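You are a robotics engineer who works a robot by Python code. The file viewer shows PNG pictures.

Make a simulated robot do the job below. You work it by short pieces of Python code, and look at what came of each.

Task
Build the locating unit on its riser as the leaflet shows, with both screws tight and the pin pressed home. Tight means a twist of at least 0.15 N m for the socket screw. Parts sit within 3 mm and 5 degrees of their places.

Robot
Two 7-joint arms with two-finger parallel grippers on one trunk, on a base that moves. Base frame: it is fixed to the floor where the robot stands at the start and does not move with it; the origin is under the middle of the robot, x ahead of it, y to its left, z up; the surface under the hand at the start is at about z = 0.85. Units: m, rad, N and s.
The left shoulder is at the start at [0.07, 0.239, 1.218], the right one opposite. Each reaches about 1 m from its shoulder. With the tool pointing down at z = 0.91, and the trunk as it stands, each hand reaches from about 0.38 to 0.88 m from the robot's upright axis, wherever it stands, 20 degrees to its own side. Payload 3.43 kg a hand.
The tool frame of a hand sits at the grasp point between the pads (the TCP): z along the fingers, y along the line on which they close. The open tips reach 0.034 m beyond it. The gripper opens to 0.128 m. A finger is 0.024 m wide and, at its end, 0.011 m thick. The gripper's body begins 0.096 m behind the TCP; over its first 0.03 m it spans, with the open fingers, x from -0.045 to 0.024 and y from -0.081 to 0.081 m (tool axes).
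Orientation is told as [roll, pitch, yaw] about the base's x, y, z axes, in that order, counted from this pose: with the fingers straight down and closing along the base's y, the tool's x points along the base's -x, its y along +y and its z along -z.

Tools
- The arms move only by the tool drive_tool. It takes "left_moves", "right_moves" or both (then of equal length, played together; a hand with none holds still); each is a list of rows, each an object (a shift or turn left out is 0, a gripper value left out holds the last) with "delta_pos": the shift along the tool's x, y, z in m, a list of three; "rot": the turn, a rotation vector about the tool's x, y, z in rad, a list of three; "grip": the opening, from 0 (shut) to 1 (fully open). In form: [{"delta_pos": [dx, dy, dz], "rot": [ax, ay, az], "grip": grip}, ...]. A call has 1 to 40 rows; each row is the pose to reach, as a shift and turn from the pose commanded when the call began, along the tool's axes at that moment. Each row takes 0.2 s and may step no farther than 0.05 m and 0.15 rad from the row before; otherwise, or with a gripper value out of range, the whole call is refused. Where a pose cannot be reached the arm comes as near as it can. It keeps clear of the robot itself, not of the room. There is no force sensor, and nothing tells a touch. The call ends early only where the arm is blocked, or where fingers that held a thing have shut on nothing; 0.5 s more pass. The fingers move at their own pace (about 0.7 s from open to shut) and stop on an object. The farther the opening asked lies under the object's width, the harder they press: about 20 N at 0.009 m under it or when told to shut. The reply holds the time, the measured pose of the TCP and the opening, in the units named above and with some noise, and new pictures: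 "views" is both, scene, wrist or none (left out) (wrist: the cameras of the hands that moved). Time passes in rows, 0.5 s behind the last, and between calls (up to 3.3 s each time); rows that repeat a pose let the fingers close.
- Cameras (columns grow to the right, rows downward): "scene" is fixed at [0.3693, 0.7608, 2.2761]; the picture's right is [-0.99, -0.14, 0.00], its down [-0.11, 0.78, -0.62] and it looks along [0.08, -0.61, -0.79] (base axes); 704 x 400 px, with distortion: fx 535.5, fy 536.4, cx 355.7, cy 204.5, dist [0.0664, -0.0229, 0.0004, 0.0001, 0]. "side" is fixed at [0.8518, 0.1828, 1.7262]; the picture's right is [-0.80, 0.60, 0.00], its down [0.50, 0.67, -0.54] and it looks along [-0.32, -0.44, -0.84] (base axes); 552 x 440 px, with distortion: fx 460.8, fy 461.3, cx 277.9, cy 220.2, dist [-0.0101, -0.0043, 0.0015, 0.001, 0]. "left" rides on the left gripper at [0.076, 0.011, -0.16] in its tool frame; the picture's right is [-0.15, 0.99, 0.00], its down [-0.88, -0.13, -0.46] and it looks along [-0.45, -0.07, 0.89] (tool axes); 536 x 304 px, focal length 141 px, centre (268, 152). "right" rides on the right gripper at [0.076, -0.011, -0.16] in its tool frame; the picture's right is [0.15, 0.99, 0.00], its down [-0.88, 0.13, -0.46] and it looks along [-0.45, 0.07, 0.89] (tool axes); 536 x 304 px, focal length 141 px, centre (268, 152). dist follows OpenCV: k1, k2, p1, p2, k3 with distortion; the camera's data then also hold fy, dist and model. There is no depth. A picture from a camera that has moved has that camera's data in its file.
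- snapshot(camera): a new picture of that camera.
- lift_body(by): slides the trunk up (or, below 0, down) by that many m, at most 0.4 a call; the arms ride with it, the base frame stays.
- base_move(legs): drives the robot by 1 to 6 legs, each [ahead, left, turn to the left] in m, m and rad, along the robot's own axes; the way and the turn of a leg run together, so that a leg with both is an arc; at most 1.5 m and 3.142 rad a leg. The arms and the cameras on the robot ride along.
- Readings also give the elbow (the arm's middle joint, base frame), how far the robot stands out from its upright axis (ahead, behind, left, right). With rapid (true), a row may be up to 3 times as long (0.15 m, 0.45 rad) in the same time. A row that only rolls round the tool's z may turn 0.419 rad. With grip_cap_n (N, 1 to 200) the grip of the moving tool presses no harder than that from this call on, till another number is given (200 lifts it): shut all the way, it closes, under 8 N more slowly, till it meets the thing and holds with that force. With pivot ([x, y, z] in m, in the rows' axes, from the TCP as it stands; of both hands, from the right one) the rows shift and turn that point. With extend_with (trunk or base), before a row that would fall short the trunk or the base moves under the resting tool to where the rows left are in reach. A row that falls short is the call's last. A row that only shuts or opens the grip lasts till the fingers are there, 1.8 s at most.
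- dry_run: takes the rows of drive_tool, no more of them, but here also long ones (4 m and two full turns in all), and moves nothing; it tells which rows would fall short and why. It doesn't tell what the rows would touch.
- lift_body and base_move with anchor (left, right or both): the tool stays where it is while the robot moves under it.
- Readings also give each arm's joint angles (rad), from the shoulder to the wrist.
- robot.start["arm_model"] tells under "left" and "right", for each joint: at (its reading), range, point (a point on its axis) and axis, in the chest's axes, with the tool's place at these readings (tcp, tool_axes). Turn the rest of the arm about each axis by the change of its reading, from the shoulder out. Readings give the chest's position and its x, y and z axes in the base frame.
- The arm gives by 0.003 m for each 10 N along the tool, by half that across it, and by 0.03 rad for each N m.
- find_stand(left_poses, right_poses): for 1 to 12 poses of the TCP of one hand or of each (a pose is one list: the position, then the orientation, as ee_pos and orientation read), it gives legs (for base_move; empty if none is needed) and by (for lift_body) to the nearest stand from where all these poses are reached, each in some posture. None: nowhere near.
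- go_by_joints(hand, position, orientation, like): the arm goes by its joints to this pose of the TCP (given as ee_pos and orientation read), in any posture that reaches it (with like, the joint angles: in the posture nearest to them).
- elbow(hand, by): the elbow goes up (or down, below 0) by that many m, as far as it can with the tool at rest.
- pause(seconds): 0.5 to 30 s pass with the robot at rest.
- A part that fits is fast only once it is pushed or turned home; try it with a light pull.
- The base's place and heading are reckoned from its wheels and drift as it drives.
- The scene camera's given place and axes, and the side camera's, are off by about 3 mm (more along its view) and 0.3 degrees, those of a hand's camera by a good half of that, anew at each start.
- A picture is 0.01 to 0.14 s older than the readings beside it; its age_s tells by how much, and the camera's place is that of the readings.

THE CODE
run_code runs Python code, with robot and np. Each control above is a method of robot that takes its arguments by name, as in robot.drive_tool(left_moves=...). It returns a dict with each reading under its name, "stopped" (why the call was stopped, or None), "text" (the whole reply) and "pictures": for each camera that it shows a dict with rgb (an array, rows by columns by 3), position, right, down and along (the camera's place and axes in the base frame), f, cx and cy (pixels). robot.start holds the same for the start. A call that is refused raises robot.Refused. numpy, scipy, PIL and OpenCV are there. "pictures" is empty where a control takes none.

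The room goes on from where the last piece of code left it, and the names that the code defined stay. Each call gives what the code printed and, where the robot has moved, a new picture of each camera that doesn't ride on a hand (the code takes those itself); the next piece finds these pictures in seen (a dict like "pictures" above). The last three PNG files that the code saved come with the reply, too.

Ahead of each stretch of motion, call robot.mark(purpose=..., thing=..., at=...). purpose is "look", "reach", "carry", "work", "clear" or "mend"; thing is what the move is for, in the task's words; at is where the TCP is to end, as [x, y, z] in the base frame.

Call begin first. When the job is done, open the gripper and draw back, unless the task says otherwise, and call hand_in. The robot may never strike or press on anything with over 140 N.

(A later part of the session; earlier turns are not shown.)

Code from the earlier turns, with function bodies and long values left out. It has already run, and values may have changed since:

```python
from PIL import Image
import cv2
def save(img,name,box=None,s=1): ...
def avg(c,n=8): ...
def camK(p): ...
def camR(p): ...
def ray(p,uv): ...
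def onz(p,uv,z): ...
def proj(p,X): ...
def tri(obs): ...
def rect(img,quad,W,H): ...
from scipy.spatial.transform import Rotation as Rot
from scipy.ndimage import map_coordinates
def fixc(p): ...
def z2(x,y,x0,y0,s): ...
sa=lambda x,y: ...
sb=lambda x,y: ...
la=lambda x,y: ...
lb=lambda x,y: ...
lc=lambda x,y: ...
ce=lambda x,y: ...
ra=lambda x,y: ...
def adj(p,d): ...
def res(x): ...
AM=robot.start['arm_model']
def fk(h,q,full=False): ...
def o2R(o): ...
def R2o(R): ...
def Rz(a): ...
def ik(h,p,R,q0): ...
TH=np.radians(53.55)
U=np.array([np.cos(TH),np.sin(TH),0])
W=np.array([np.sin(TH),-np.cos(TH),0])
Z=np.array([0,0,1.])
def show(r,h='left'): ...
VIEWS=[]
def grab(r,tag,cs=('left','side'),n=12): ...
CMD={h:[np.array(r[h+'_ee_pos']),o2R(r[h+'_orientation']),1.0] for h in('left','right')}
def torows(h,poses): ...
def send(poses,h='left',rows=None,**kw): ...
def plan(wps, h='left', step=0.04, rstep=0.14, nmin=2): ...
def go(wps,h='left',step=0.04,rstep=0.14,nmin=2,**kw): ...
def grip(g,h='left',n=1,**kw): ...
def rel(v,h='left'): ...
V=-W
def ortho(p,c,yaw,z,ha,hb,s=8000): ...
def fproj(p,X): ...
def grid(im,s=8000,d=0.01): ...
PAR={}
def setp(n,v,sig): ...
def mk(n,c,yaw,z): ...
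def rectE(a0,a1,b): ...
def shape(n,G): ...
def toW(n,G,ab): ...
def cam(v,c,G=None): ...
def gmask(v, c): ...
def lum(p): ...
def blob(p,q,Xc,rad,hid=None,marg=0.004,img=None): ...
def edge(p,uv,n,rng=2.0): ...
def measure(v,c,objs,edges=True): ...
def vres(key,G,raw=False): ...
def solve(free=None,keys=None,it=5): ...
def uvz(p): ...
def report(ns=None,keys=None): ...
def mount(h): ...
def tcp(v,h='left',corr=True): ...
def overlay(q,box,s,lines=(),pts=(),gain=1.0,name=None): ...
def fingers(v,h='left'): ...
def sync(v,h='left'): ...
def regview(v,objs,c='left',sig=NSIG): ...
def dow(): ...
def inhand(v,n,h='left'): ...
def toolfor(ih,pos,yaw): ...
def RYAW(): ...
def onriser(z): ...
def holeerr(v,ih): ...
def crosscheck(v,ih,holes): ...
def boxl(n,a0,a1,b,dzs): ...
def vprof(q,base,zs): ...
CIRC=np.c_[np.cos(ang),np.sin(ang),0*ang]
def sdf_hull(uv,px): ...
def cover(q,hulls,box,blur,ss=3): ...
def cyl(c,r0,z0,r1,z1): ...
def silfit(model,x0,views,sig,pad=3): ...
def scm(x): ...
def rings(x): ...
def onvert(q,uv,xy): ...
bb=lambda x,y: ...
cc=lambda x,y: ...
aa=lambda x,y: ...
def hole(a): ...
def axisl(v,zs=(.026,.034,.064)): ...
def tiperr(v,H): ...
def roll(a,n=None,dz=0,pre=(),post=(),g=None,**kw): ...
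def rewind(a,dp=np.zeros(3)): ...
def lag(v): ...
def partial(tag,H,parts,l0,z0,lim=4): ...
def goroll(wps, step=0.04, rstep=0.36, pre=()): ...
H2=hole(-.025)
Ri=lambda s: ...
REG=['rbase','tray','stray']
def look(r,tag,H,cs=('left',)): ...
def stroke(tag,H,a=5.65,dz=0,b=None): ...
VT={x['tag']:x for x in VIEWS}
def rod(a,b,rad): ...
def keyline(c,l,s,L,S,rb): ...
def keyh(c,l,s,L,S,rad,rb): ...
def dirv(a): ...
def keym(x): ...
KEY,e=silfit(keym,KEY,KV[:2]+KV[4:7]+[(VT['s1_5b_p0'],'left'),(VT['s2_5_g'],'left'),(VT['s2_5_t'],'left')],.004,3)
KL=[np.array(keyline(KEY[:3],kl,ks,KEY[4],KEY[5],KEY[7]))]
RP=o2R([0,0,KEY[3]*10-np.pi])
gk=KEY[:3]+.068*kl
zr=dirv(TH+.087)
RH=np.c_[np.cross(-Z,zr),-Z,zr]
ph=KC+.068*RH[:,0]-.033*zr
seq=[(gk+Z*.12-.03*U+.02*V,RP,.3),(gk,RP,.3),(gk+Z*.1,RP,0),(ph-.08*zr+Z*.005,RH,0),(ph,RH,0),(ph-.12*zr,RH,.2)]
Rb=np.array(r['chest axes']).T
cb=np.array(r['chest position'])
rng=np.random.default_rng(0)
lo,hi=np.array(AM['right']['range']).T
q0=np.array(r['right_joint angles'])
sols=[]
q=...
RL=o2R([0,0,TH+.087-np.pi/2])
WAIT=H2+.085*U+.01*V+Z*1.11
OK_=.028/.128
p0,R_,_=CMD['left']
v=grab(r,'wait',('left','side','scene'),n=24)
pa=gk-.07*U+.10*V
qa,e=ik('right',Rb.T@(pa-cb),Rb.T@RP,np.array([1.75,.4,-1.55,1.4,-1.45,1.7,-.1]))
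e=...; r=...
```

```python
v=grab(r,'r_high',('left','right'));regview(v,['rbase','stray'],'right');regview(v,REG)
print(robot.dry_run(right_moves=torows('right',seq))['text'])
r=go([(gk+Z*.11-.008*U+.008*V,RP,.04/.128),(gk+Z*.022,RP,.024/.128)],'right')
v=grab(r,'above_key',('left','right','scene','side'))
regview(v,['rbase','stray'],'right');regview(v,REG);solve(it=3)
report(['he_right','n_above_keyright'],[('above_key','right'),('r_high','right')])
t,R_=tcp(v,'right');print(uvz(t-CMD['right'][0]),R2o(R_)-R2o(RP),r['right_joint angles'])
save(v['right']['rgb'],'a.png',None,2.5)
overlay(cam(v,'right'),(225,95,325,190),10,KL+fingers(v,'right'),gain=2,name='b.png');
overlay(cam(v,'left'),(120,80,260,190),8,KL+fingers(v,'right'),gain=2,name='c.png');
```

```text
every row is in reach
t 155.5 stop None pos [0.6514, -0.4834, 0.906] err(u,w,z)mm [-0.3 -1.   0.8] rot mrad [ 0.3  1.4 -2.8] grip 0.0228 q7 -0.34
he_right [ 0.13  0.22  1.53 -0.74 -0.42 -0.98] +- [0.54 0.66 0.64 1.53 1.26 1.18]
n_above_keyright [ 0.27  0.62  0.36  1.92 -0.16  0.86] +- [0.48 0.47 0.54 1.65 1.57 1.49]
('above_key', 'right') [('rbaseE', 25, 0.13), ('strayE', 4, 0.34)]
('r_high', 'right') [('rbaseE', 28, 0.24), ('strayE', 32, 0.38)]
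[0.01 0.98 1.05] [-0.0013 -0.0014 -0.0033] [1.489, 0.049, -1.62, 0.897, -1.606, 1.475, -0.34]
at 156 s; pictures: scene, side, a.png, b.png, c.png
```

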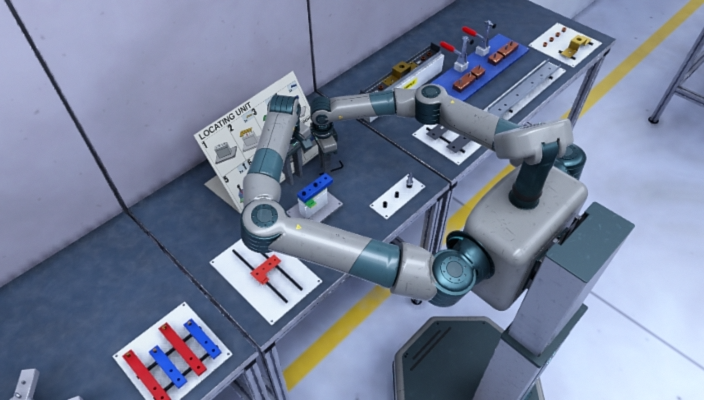

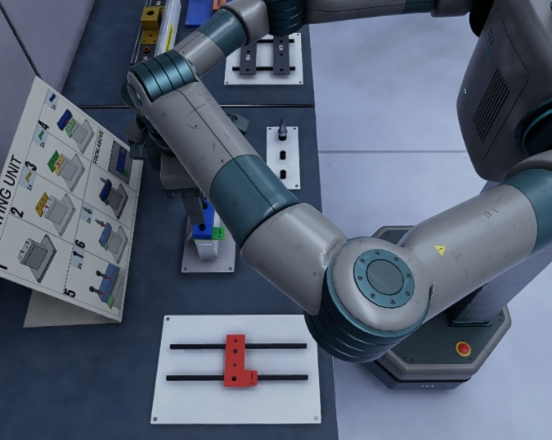

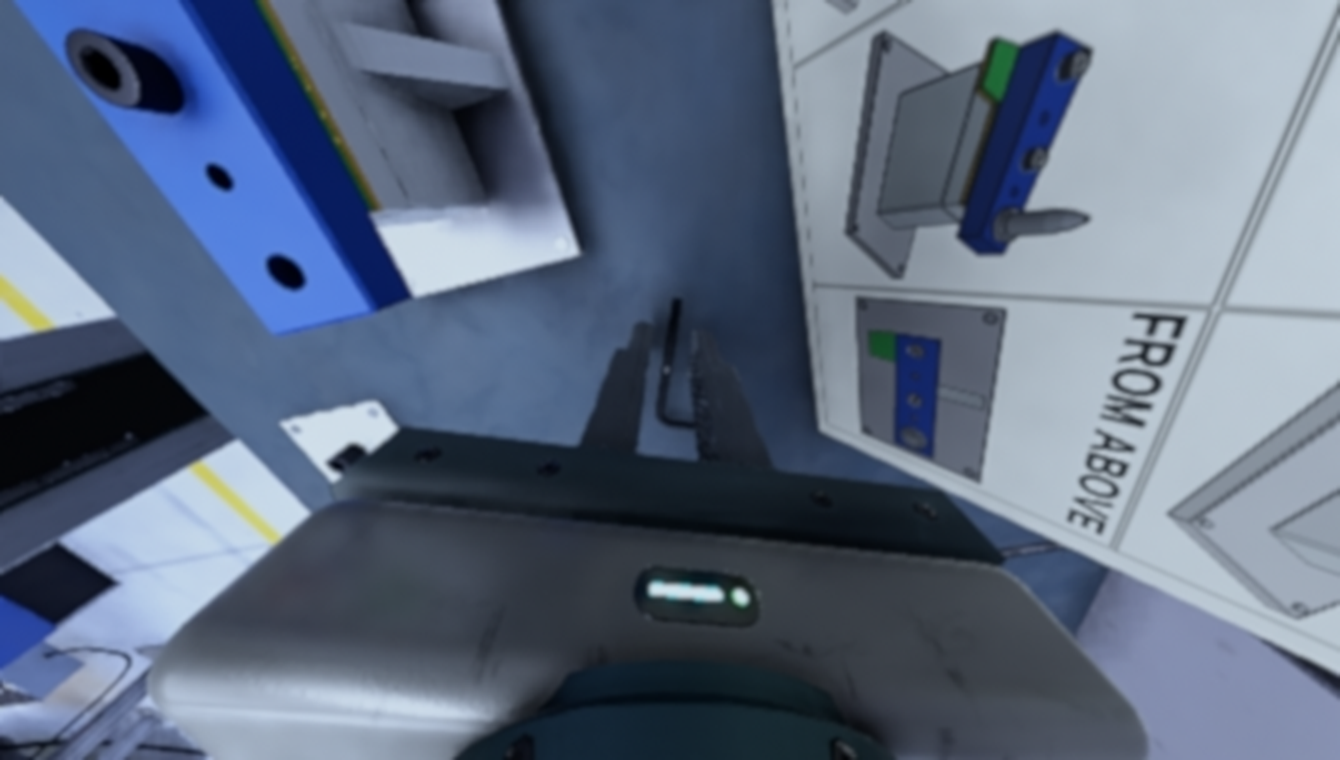

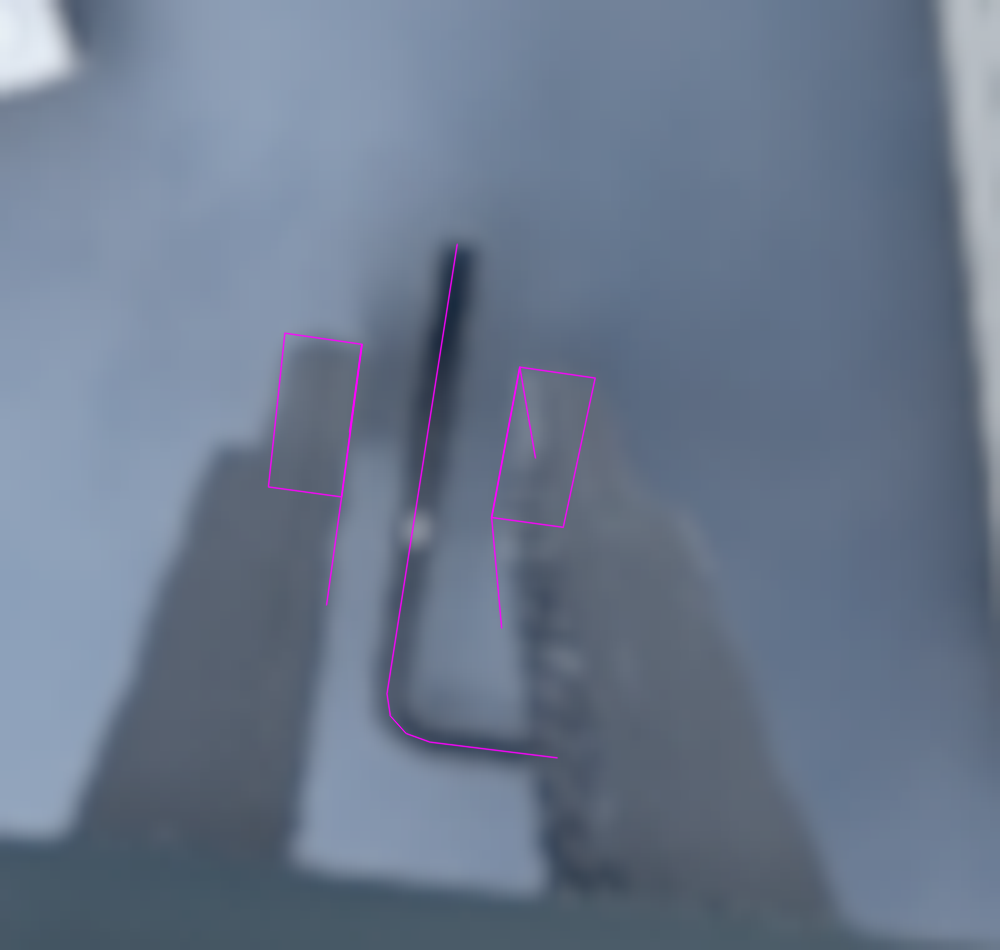

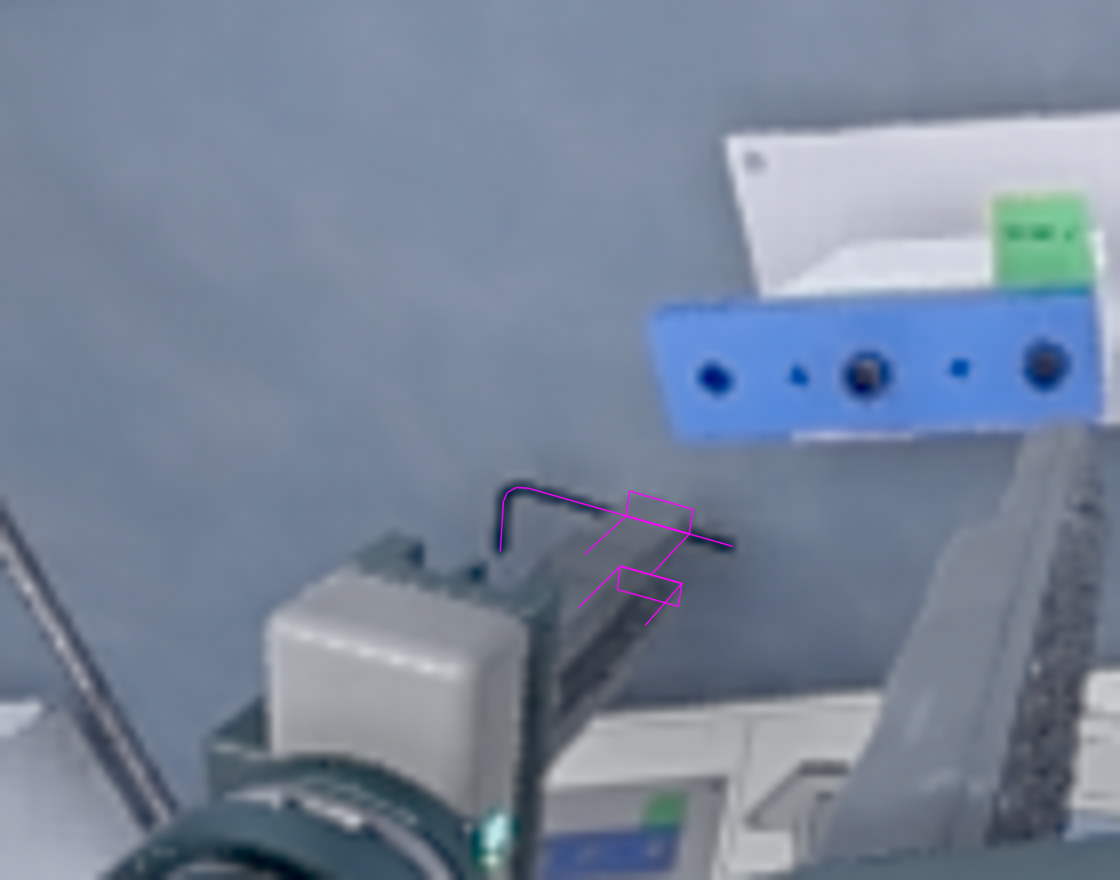

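```python
setp('blk@s',PAR['blk@r'],[.001,.001,.0003,.01])
def shape(n,G,_old=shape):
    E,B=_old(n,G)
    return (E,[B[1],B[3],B[4]]) if n=='blk@s' else (E,B)
v['right']=fixc(avg('right',40));regview(v,['rbase','stray','blk@s:b'],'right');VK1=v
sync(v,'right')
g=gk.copy();g[2]=.8825
r=go([(g,RP,None)],'right',step=.008)
v=grab(r,'at_key',('left','right'),n=40);regview(v,['rbase','stray','blk@s:b'],'right');VK2=v
for tg in ['s2_5_g','s2_5_t','s2_4_t','wait']: measure(VT.get(tg) or [x for x in VIEWS if x['tag']==tg][0],'left',REG+['blk@s:b'])
solve(it=3);report(['blk@s','he_right'],[('above_key','right'),('at_key','right')])
t,R_=tcp(v,'right');print(uvz(t-CMD['right'][0]),R2o(R_)-R2o(RP))
def gam(im,g=2.2): return np.clip(255*(im/255)**(1/g),0,255).astype(np.uint8)
def ring(c,r_,z): return np.r_[CIRC,CIRC[:1]]*r_+[c[0],c[1],z]
Image.fromarray(np.hstack([overlay(cam(x,'right'),(0,0,90,60),8,[ring(H2,.006,.963),ring(H2,.006,.9705)],gain=2.2) for x in(VK1,VK2)])).save('a.png')
Image.fromarray(np.hstack([grid(gam(ortho(cam(x,'right'),H2,TH,.9705,.009,.009,40000)),40000,.002) for x in(VK1,VK2)])).save('b.png')
```

```text
sync [0.04 0.89 1.23] [ 0.8  1.5 -2.9]
t 156.7 stop None pos [0.6529, -0.4838, 0.8824] err(u,w,z)mm [ 0.3  0.5 -0.1] rot mrad [ 1.4 -0.3 -2.8] grip 0.0228 q7 -0.358
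blk@s [ 148.83 -721.02  962.96] yaw -0.96 [] +- [0.22 0.22 0.26 3.85]
he_right [-0.09  0.56  1.15 -0.34 -0.11 -0.68] +- [0.44 0.46 0.45 1.2  1.18 1.13]
('above_key', 'right') [('rbaseE', 25, 0.15), ('strayE', 4, 0.46), ('blk@sB', 2, 0.02)]
('at_key', 'right') [('rbaseE', 32, 0.16), ('blk@sB', 1, 0.04)]
[-0.53  0.43  1.52] [ 0.0007 -0.0003 -0.0038]
at 157 s; pictures: scene, side, a.png, b.png
```

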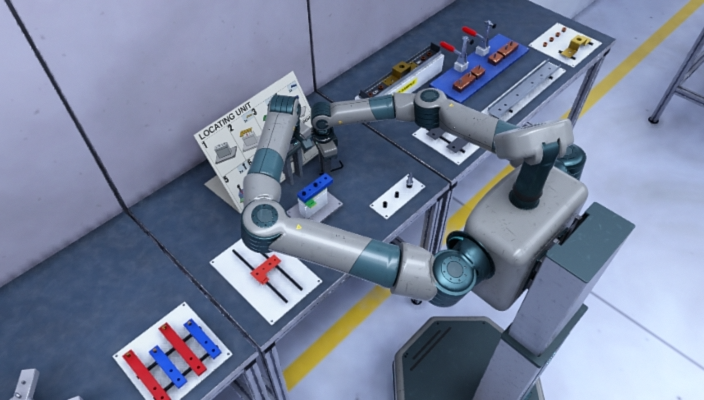

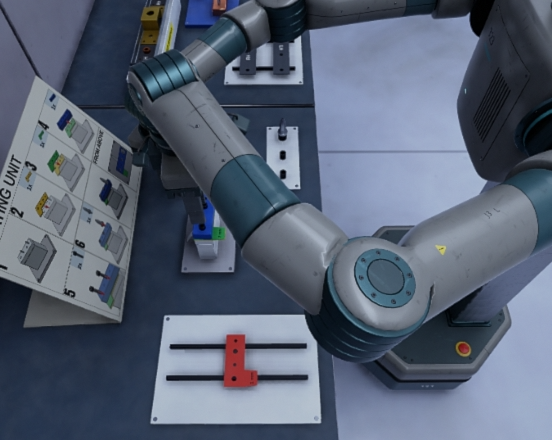

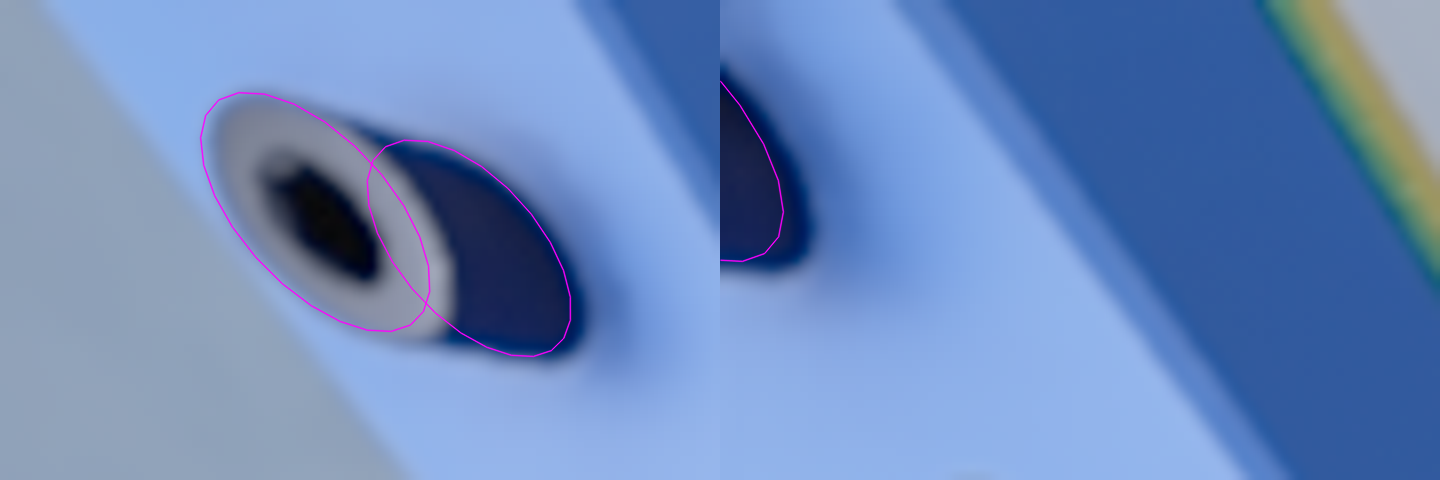

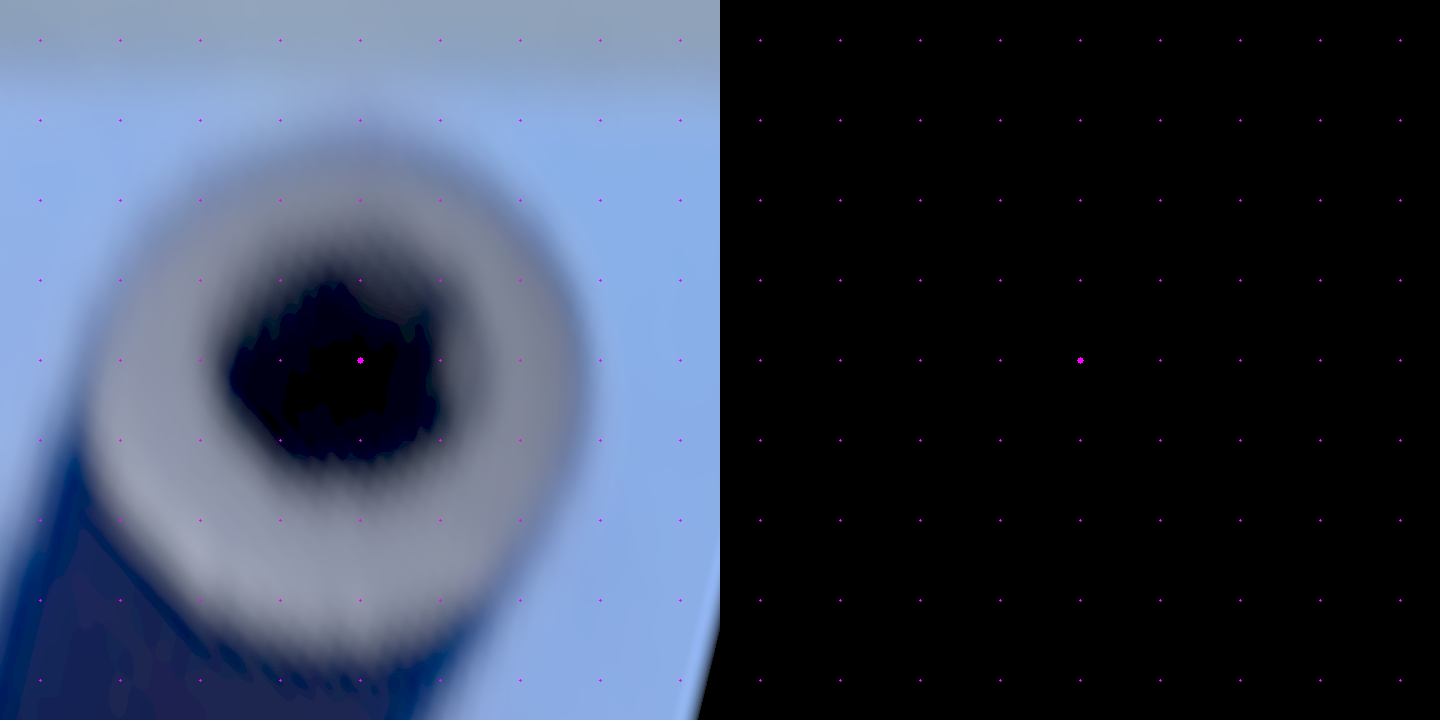

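```python
p=CMD['right'][0]+Z*.0009;PICK=[p.copy(),RP.copy()];TPICK=tcp(v,'right')
r=send([(p,RP,CMD['right'][2]),(p,RP,0.)],'right')
v=grab(r,'grip_key',('left','right'));regview(v,['rbase','blk@s:b'],'right');VK3=v
ims=[overlay(cam(v,'right'),(235,100,305,190),10,KL,gain=2)]
if .003<r['right_grip_width']<.008:
    robot.mark(purpose='carry',thing='hex key',at=ph.tolist())
    r=go([(p+Z*.04,None,None)],'right',step=.015)
    v=grab(r,'key_up',('left','right','scene'),n=40);regview(v,['rbase','stray','blk@s:b'],'right');regview(v,REG);VK4=v
    t0_,R0_=tcp(VK3,'right');KIH=(KL[0]-t0_)@R0_;t,R_=tcp(v,'right');print(KIH)
    ims.append(overlay(cam(v,'right'),(235,100,305,190),10,[KIH@R_.T+t],gain=2))
    overlay(cam(v,'left'),(155,120,235,175),14,[KIH@R_.T+t],gain=2,name='c.png')
    save(v['right']['rgb'],'b.png',None,2.5)
Image.fromarray(np.hstack(ims)).save('a.png')
```

```text
t 157.4 stop None pos [0.6532, -0.4843, 0.8824] err(u,w,z)mm [ 0.1  1.  -1. ] rot mrad [1.2 1.9 6.2] grip 0.006 q7 -0.37
t 158.8 stop None pos [0.6533, -0.4831, 0.9223] err(u,w,z)mm [ 1.1  0.4 -1.1] rot mrad [ 0.5 -0.8  7.2] grip 0.006 q7 -0.353
[[ 0.0233 -0.0003  0.0324]
 [-0.0583 -0.0006  0.0326]
 [-0.0628  0.0006  0.0326]
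 [-0.0662  0.0039  0.0326]
 [-0.0674  0.0085  0.0326]
 [-0.0675  0.032   0.0326]]
at 159 s; pictures: scene, side, c.png, b.png, a.png
```

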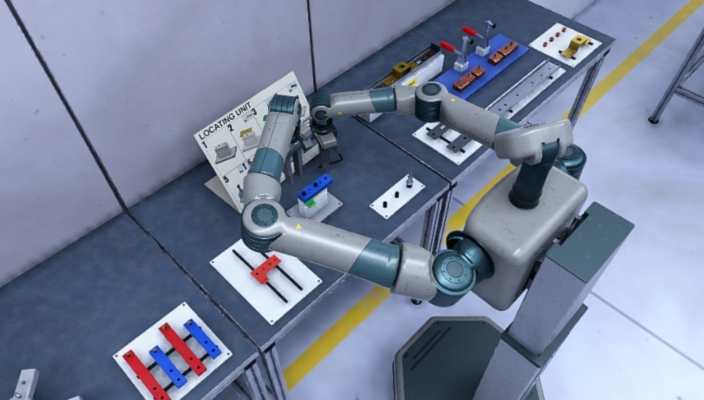

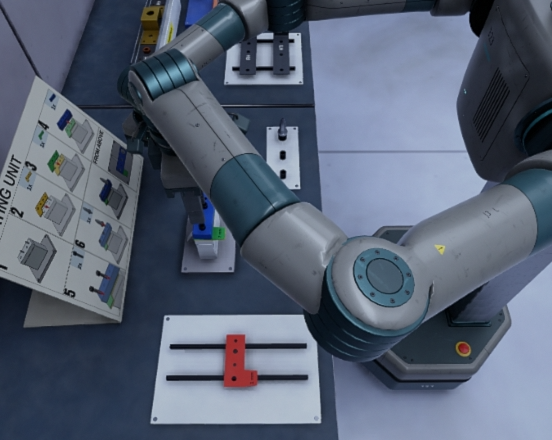

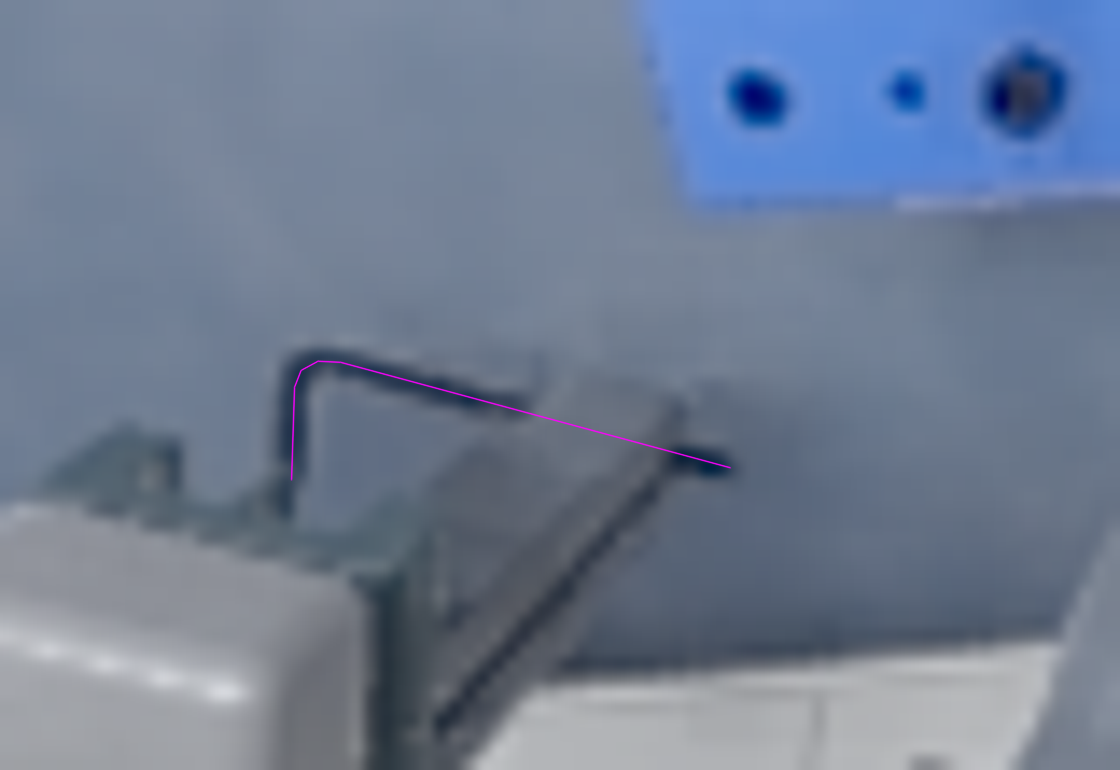

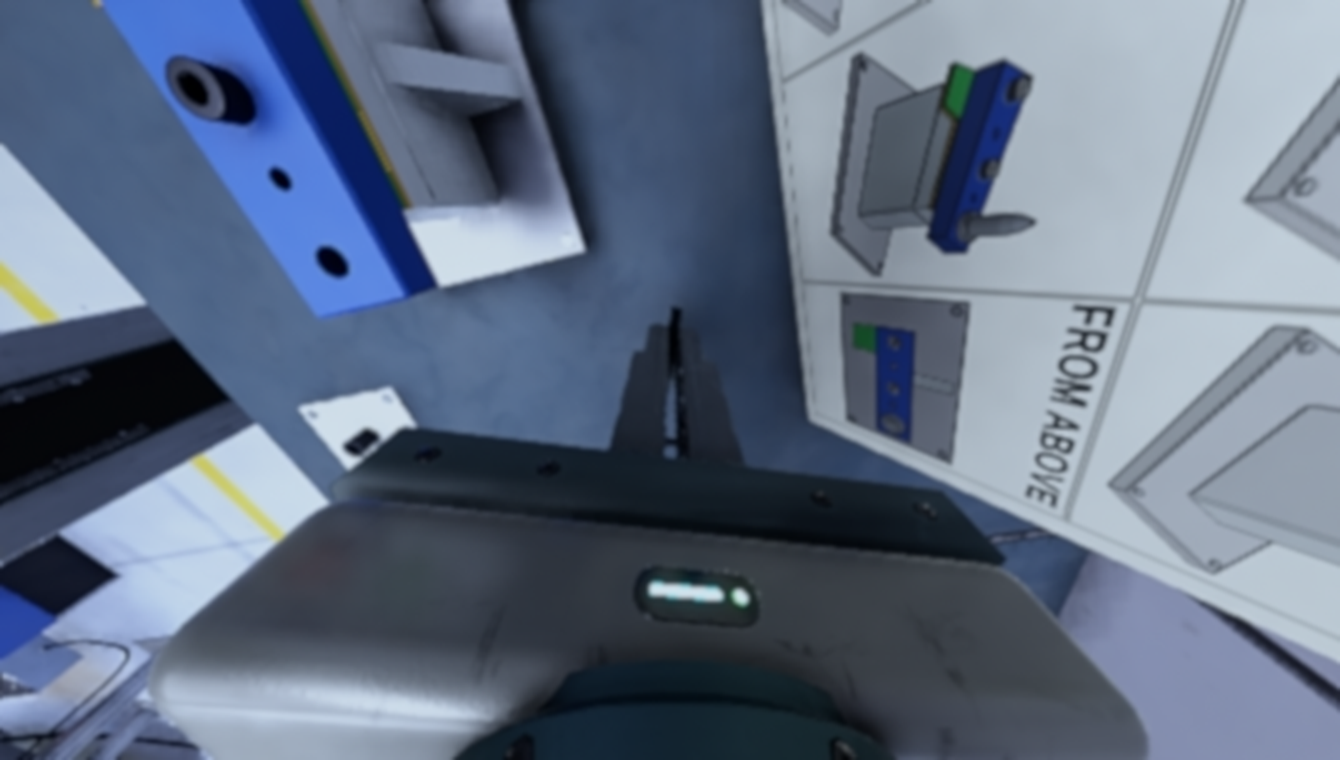

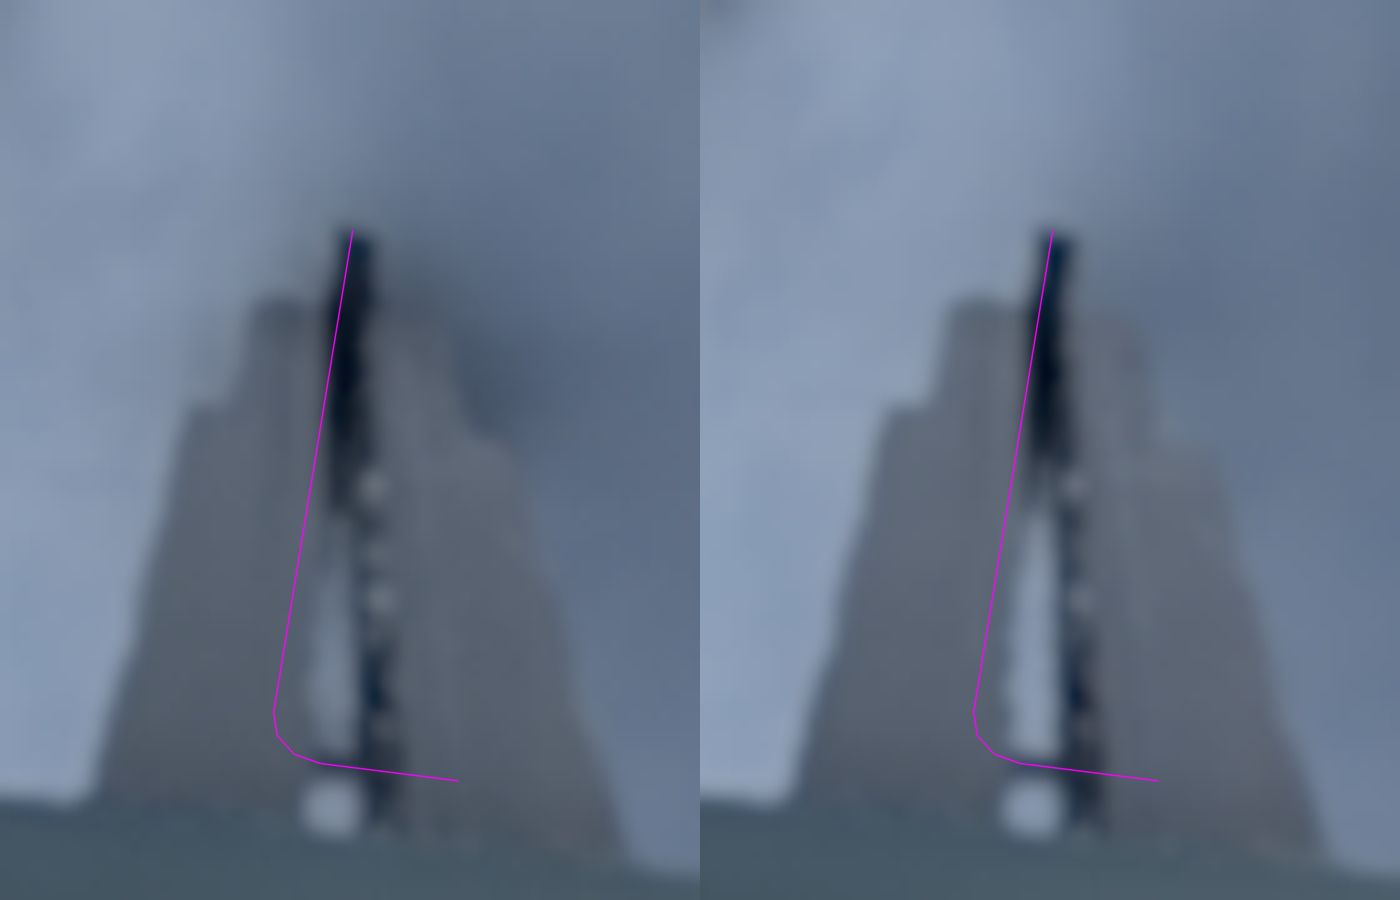

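```python
def orthof(q,c,z,h,s,img):
    a=np.arange(-h,h,1/s)+.5/s;A,B=np.meshgrid(a,-a)
    uv=fproj(q,A.ravel()[:,None]*U+B.ravel()[:,None]*V+[c[0],c[1],z])
    return map_coordinates(img,[uv[:,1],uv[:,0]],order=3,mode='nearest').reshape(A.shape)
def deconv(I,s,k=.003):
    fy=np.fft.fftfreq(I.shape[0])[:,None];fx=np.fft.fftfreq(I.shape[1])[None];H=np.exp(-2*np.pi**2*s*s*(fx**2+fy**2))
    return np.real(np.fft.ifft2(np.fft.fft2(I)*H/(H*H+k)))
ims=[]
for x in (VK1,VK4):
    q=cam(x,'right');I=deconv(lum(q),.8,.005);o=orthof(q,H2,.9702,.008,40000,I)
    im=np.clip(o/110*255,0,255).astype(np.uint8);im=cv2.cvtColor(im,cv2.COLOR_GRAY2RGB);im2=im.copy()
    for lv in (15,30,45,55):
        cs,_=cv2.findContours((o<lv).astype(np.uint8),cv2.RETR_LIST,cv2.CHAIN_APPROX_NONE);cv2.drawContours(im2,cs,-1,(255,0,255),1)
    ims.append(np.vstack([im,im2]))
Image.fromarray(np.hstack(ims)).save('a.png')
```

```text
at 159 s; pictures: a.png
```

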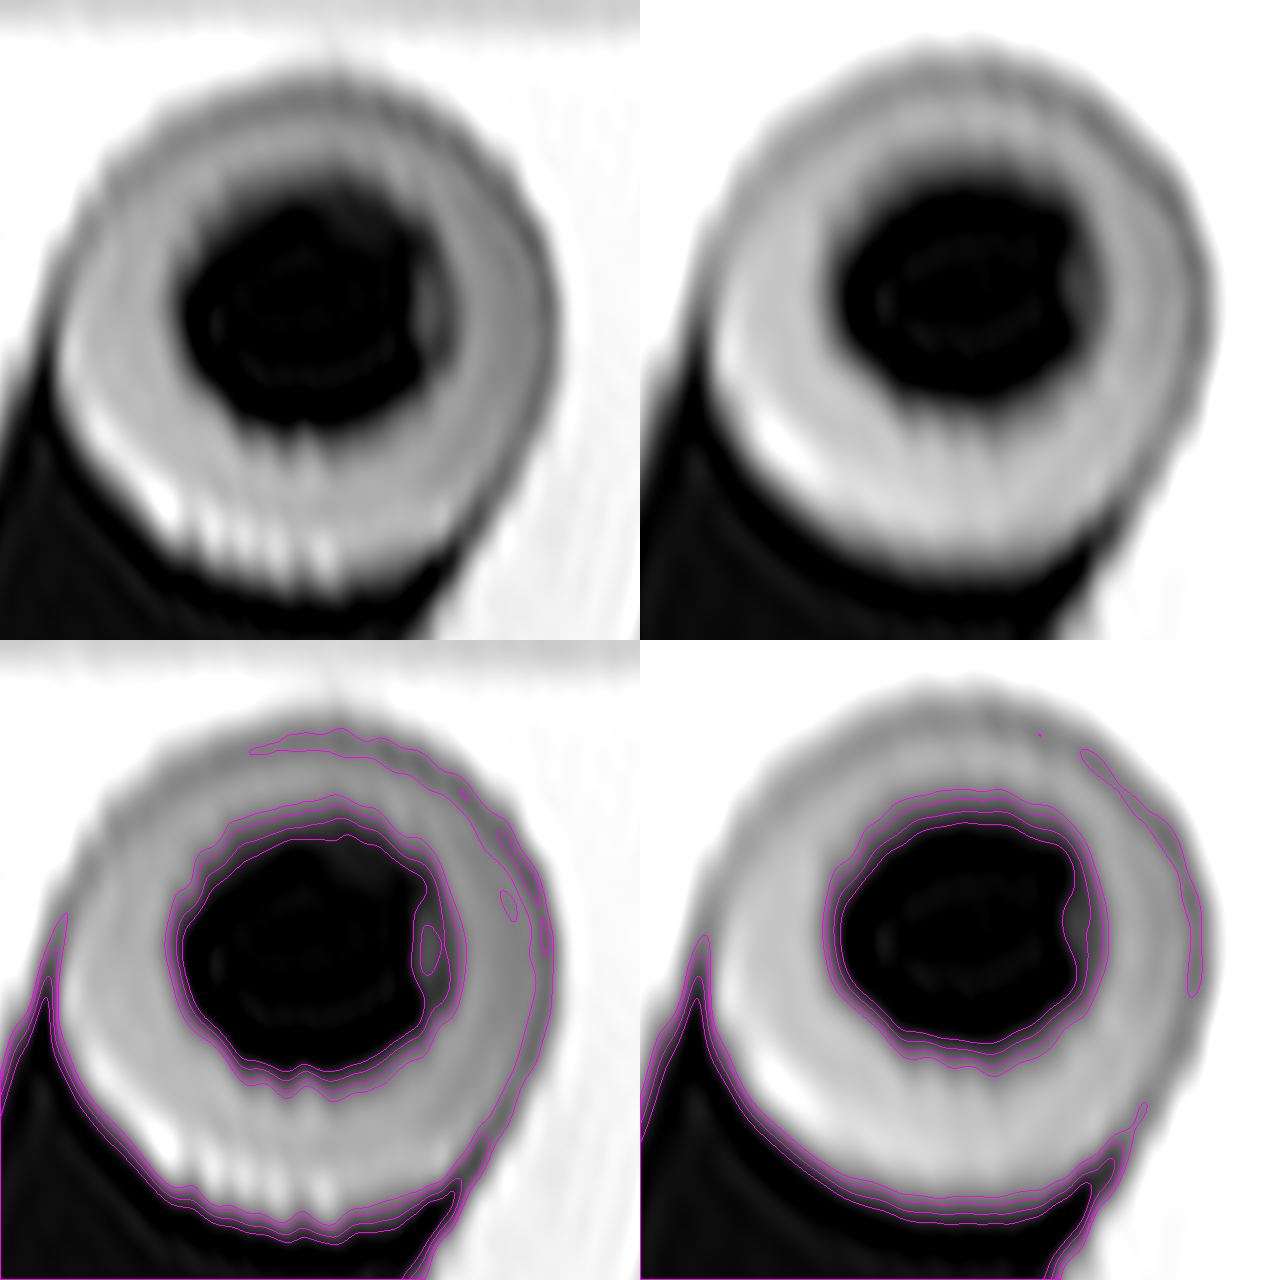

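```python
sync(v,'right')
p0,Rs,_=CMD['right'];rv=Rot.from_matrix(Rs.T@RH).as_rotvec();Ri=lambda s:Rs@Rot.from_rotvec(rv*s).as_matrix()
m1=p0+Z*.06;m2=ph-.085*zr;m2[2]=1.05
ps=plan([(m1,Ri(.1),None),(m2,Ri(.6),None),(ph,RH,None)],'right',step=.03,rstep=.13)
body=np.array([(x,y,z) for x in(-.045,.024) for y in(-.081,.081) for z in(-.096,-.16)]+[(.1,y,-.16) for y in(-.035,.015)])
for p_,R_,_ in ps[::2]:
    K_=KIH@R_.T+p_;B_=body@R_.T+p_;print(uvz(K_[-1]),uvz(K_[3]),'body minz',B_[:,2].min().round(3),'max u',(B_@U).max().round(3),'leaflet gap',(0.89+(B_[:,2]-.85)*.58-B_@W).min().round(3))
d=robot.dry_run(right_moves=torows('right',ps));print(len(ps),d['text'])
if 'every row' in d['text']:
    r=send(ps,'right');print(r['right_joint angles'],uvz(r['right_elbow']))
    v=grab(r,'key_offer',('left','right','scene','side'),n=30);regview(v,['rbase','tray','blk@s:b'],'right');regview(v,REG)
    t,R_=tcp(v,'right');print(uvz(t-ph),Rot.from_matrix(R_@RH.T).as_rotvec())
    overlay(cam(v,'left'),(150,80,300,200),8,[KIH@R_.T+t],gain=2,name='a.png')
    overlay(cam(v,'right'),(180,100,400,240),6,[KIH@R_.T+t],gain=1.6,name='b.png')
```

```text
sync [ 0.57 -0.74 -0.79] [0.2 3.  8.8]
[ -74.85 -816.1   902.64] [ -62.91 -790.61  903.43] body minz 1.03 max u 0.101 leaflet gap 0.096
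[ -69.77 -806.44  943.45] [ -56.11 -782.28  948.21] body minz 1.064 max u 0.078 leaflet gap 0.112
[ -58.39 -790.42  962.64] [ -43.4  -768.9   972.92] body minz 1.067 max u 0.043 leaflet gap 0.115
[ -40.12 -770.59  977.54] [ -25.19 -752.98  993.67] body minz 1.057 max u 0.009 leaflet gap 0.117
[ -16.79 -751.1   988.58] [  -3.6  -738.16 1009.84] body minz 1.038 max u -0.011 leaflet gap 0.12
[  13.67 -735.68  996.55] [  23.76 -727.53 1021.54] body minz 1.014 max u -0.023 leaflet gap 0.117
[  61.36 -725.94 1007.63] [  67.18 -722.51 1034.97] body minz 0.992 max u -0.018 leaflet gap 0.104
[ 112.01 -721.09 1019.99] [ 113.25 -721.6  1048.12] body minz 0.977 max u -0.001 leaflet gap 0.097
16 every row is in reach
t 162.6 stop None pos [0.6935, -0.3936, 1.0543] err(u,w,z)mm [-1.5  1.2 -0.7] rot mrad [-1.4 -2.7 -8.4] grip 0.006 q7 0.161
[1.077, 0.218, -0.93, 1.037, -0.768, 1.056, 0.161] [-311.61 -512.61 1033.6 ]
[-2.81 -0.45 -2.41] [-0.0062 -0.0014 -0.0052]
at 163 s; pictures: scene, side, a.png, b.png
```

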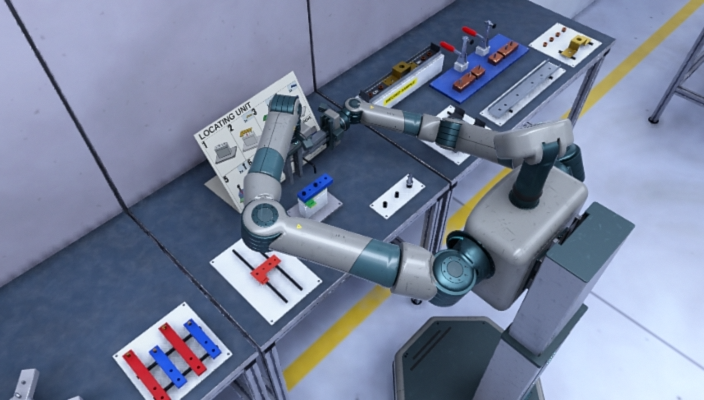

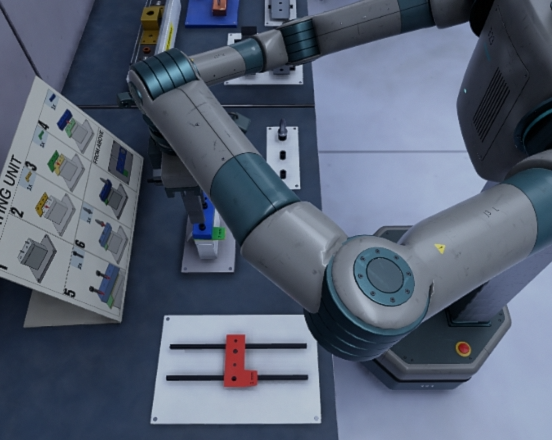

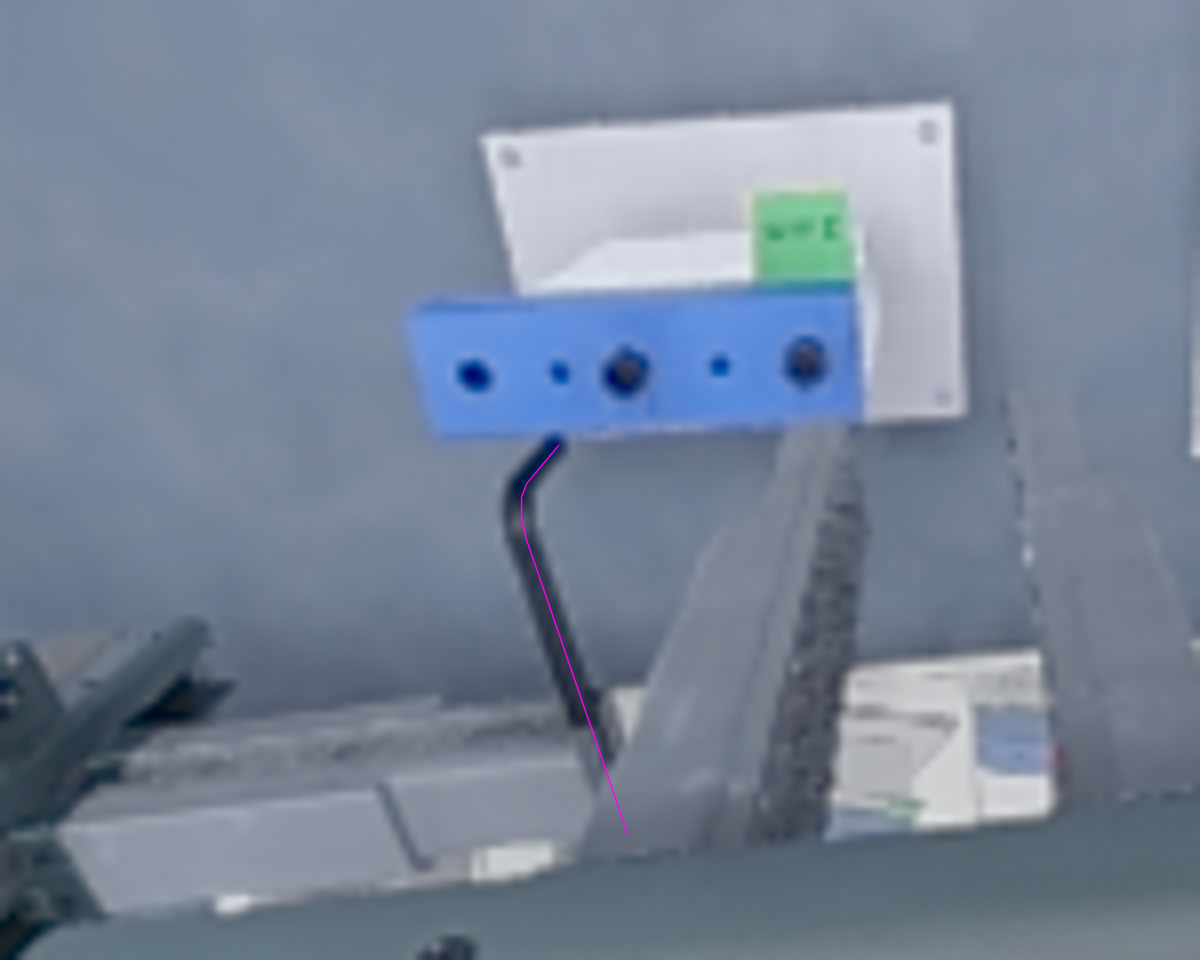

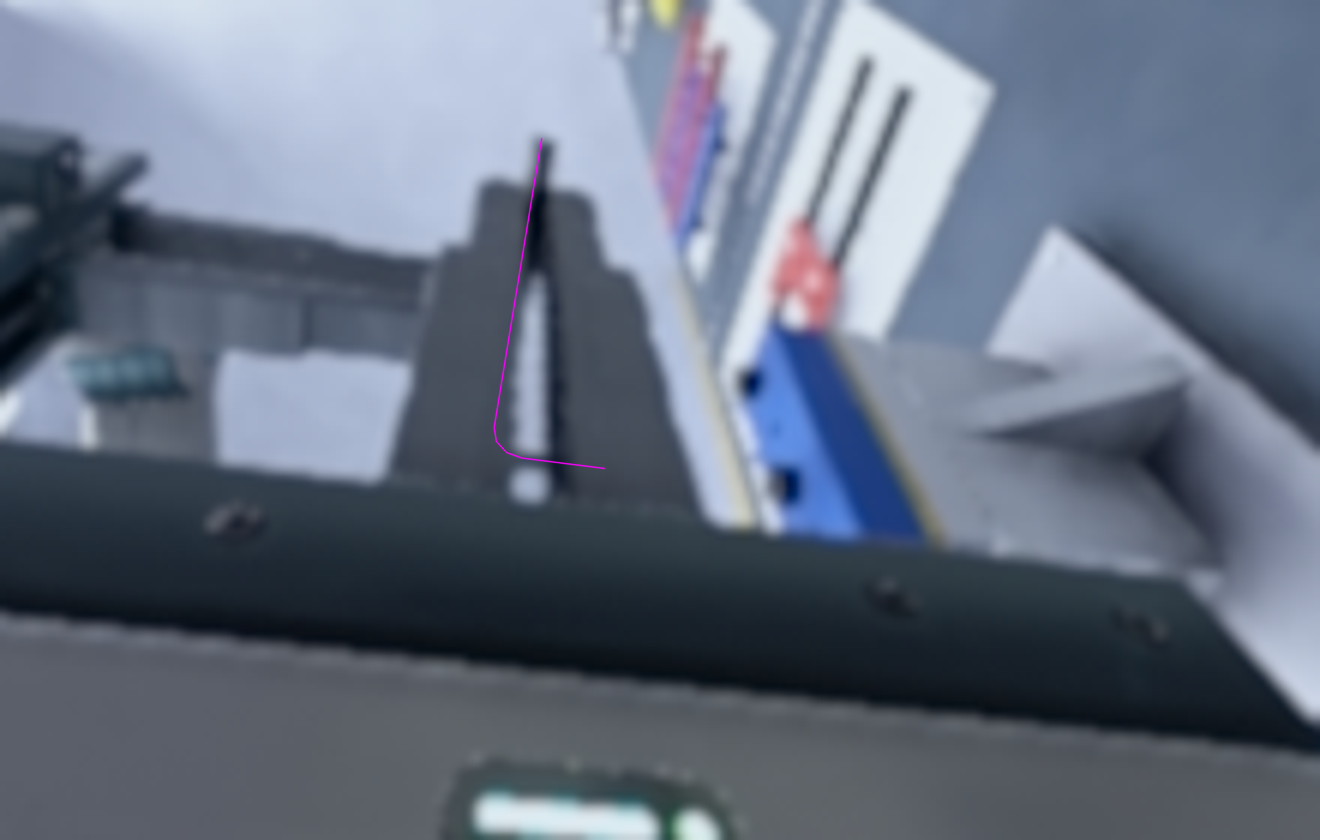

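```python
VO=v;sync(v);t,R_=tcp(v,'right');Kw=KIH@R_.T+t
kl2=(Kw[0]-Kw[1]);kl2/=np.linalg.norm(kl2);ks2=Kw[-1]-Kw[-2];ks2/=np.linalg.norm(ks2);kc=Kw[-1]-ks2*KEY[5]
RK=np.c_[-kl2,np.cross(ks2,-kl2),ks2];print(uvz(kc),R2o(RK))
KOFF=np.array([.005,0,.020]);pg=kc-RK@KOFF
robot.mark(purpose='reach',thing='hex key',at=pg.tolist())
ps=plan([(pg+Z*.032+U*.004,RK,None),(pg,RK,None)],step=.025)
d=robot.dry_run(left_moves=torows('left',ps));print(d['text'])
if 'every row' in d['text']:
    r=send(ps)
    v=grab(r,'key_around',('left','right','scene','side'),n=30);regview(v,['rbase','tray'],'right');regview(v,REG+['blk@s:b'])
    t,R_=tcp(v);print(uvz(t-pg),Rot.from_matrix(R_@RK.T).as_rotvec())
    overlay(cam(v,'left'),(225,100,305,195),11,[Kw],gain=2,name='a.png')
    overlay(cam(v,'scene'),(290,135,335,185),18,[Kw],gain=1.8,name='b.png')
    overlay(cam(v,'side'),(140,140,230,215),12,[Kw],gain=1.8,name='c.png')
```

```text
sync [1.97 0.13 0.67] [ 0.8 -3.4 -0.6]
[ 121.11 -721.12 1052.78] [-0.0057 -0.0004 -0.5573]
every row is in reach
t 165.2 stop None pos [0.6535, -0.3369, 1.0721] err(u,w,z)mm [-4.3 -0.3 -0.7] rot mrad [-1.   4.7 -3.7] grip 0.0277 q7 -2.007
[-3.58  0.04 -1.08] [-0.0007  0.0039 -0.0012]
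at 165 s; pictures: scene, side, a.png, b.png, c.png
```

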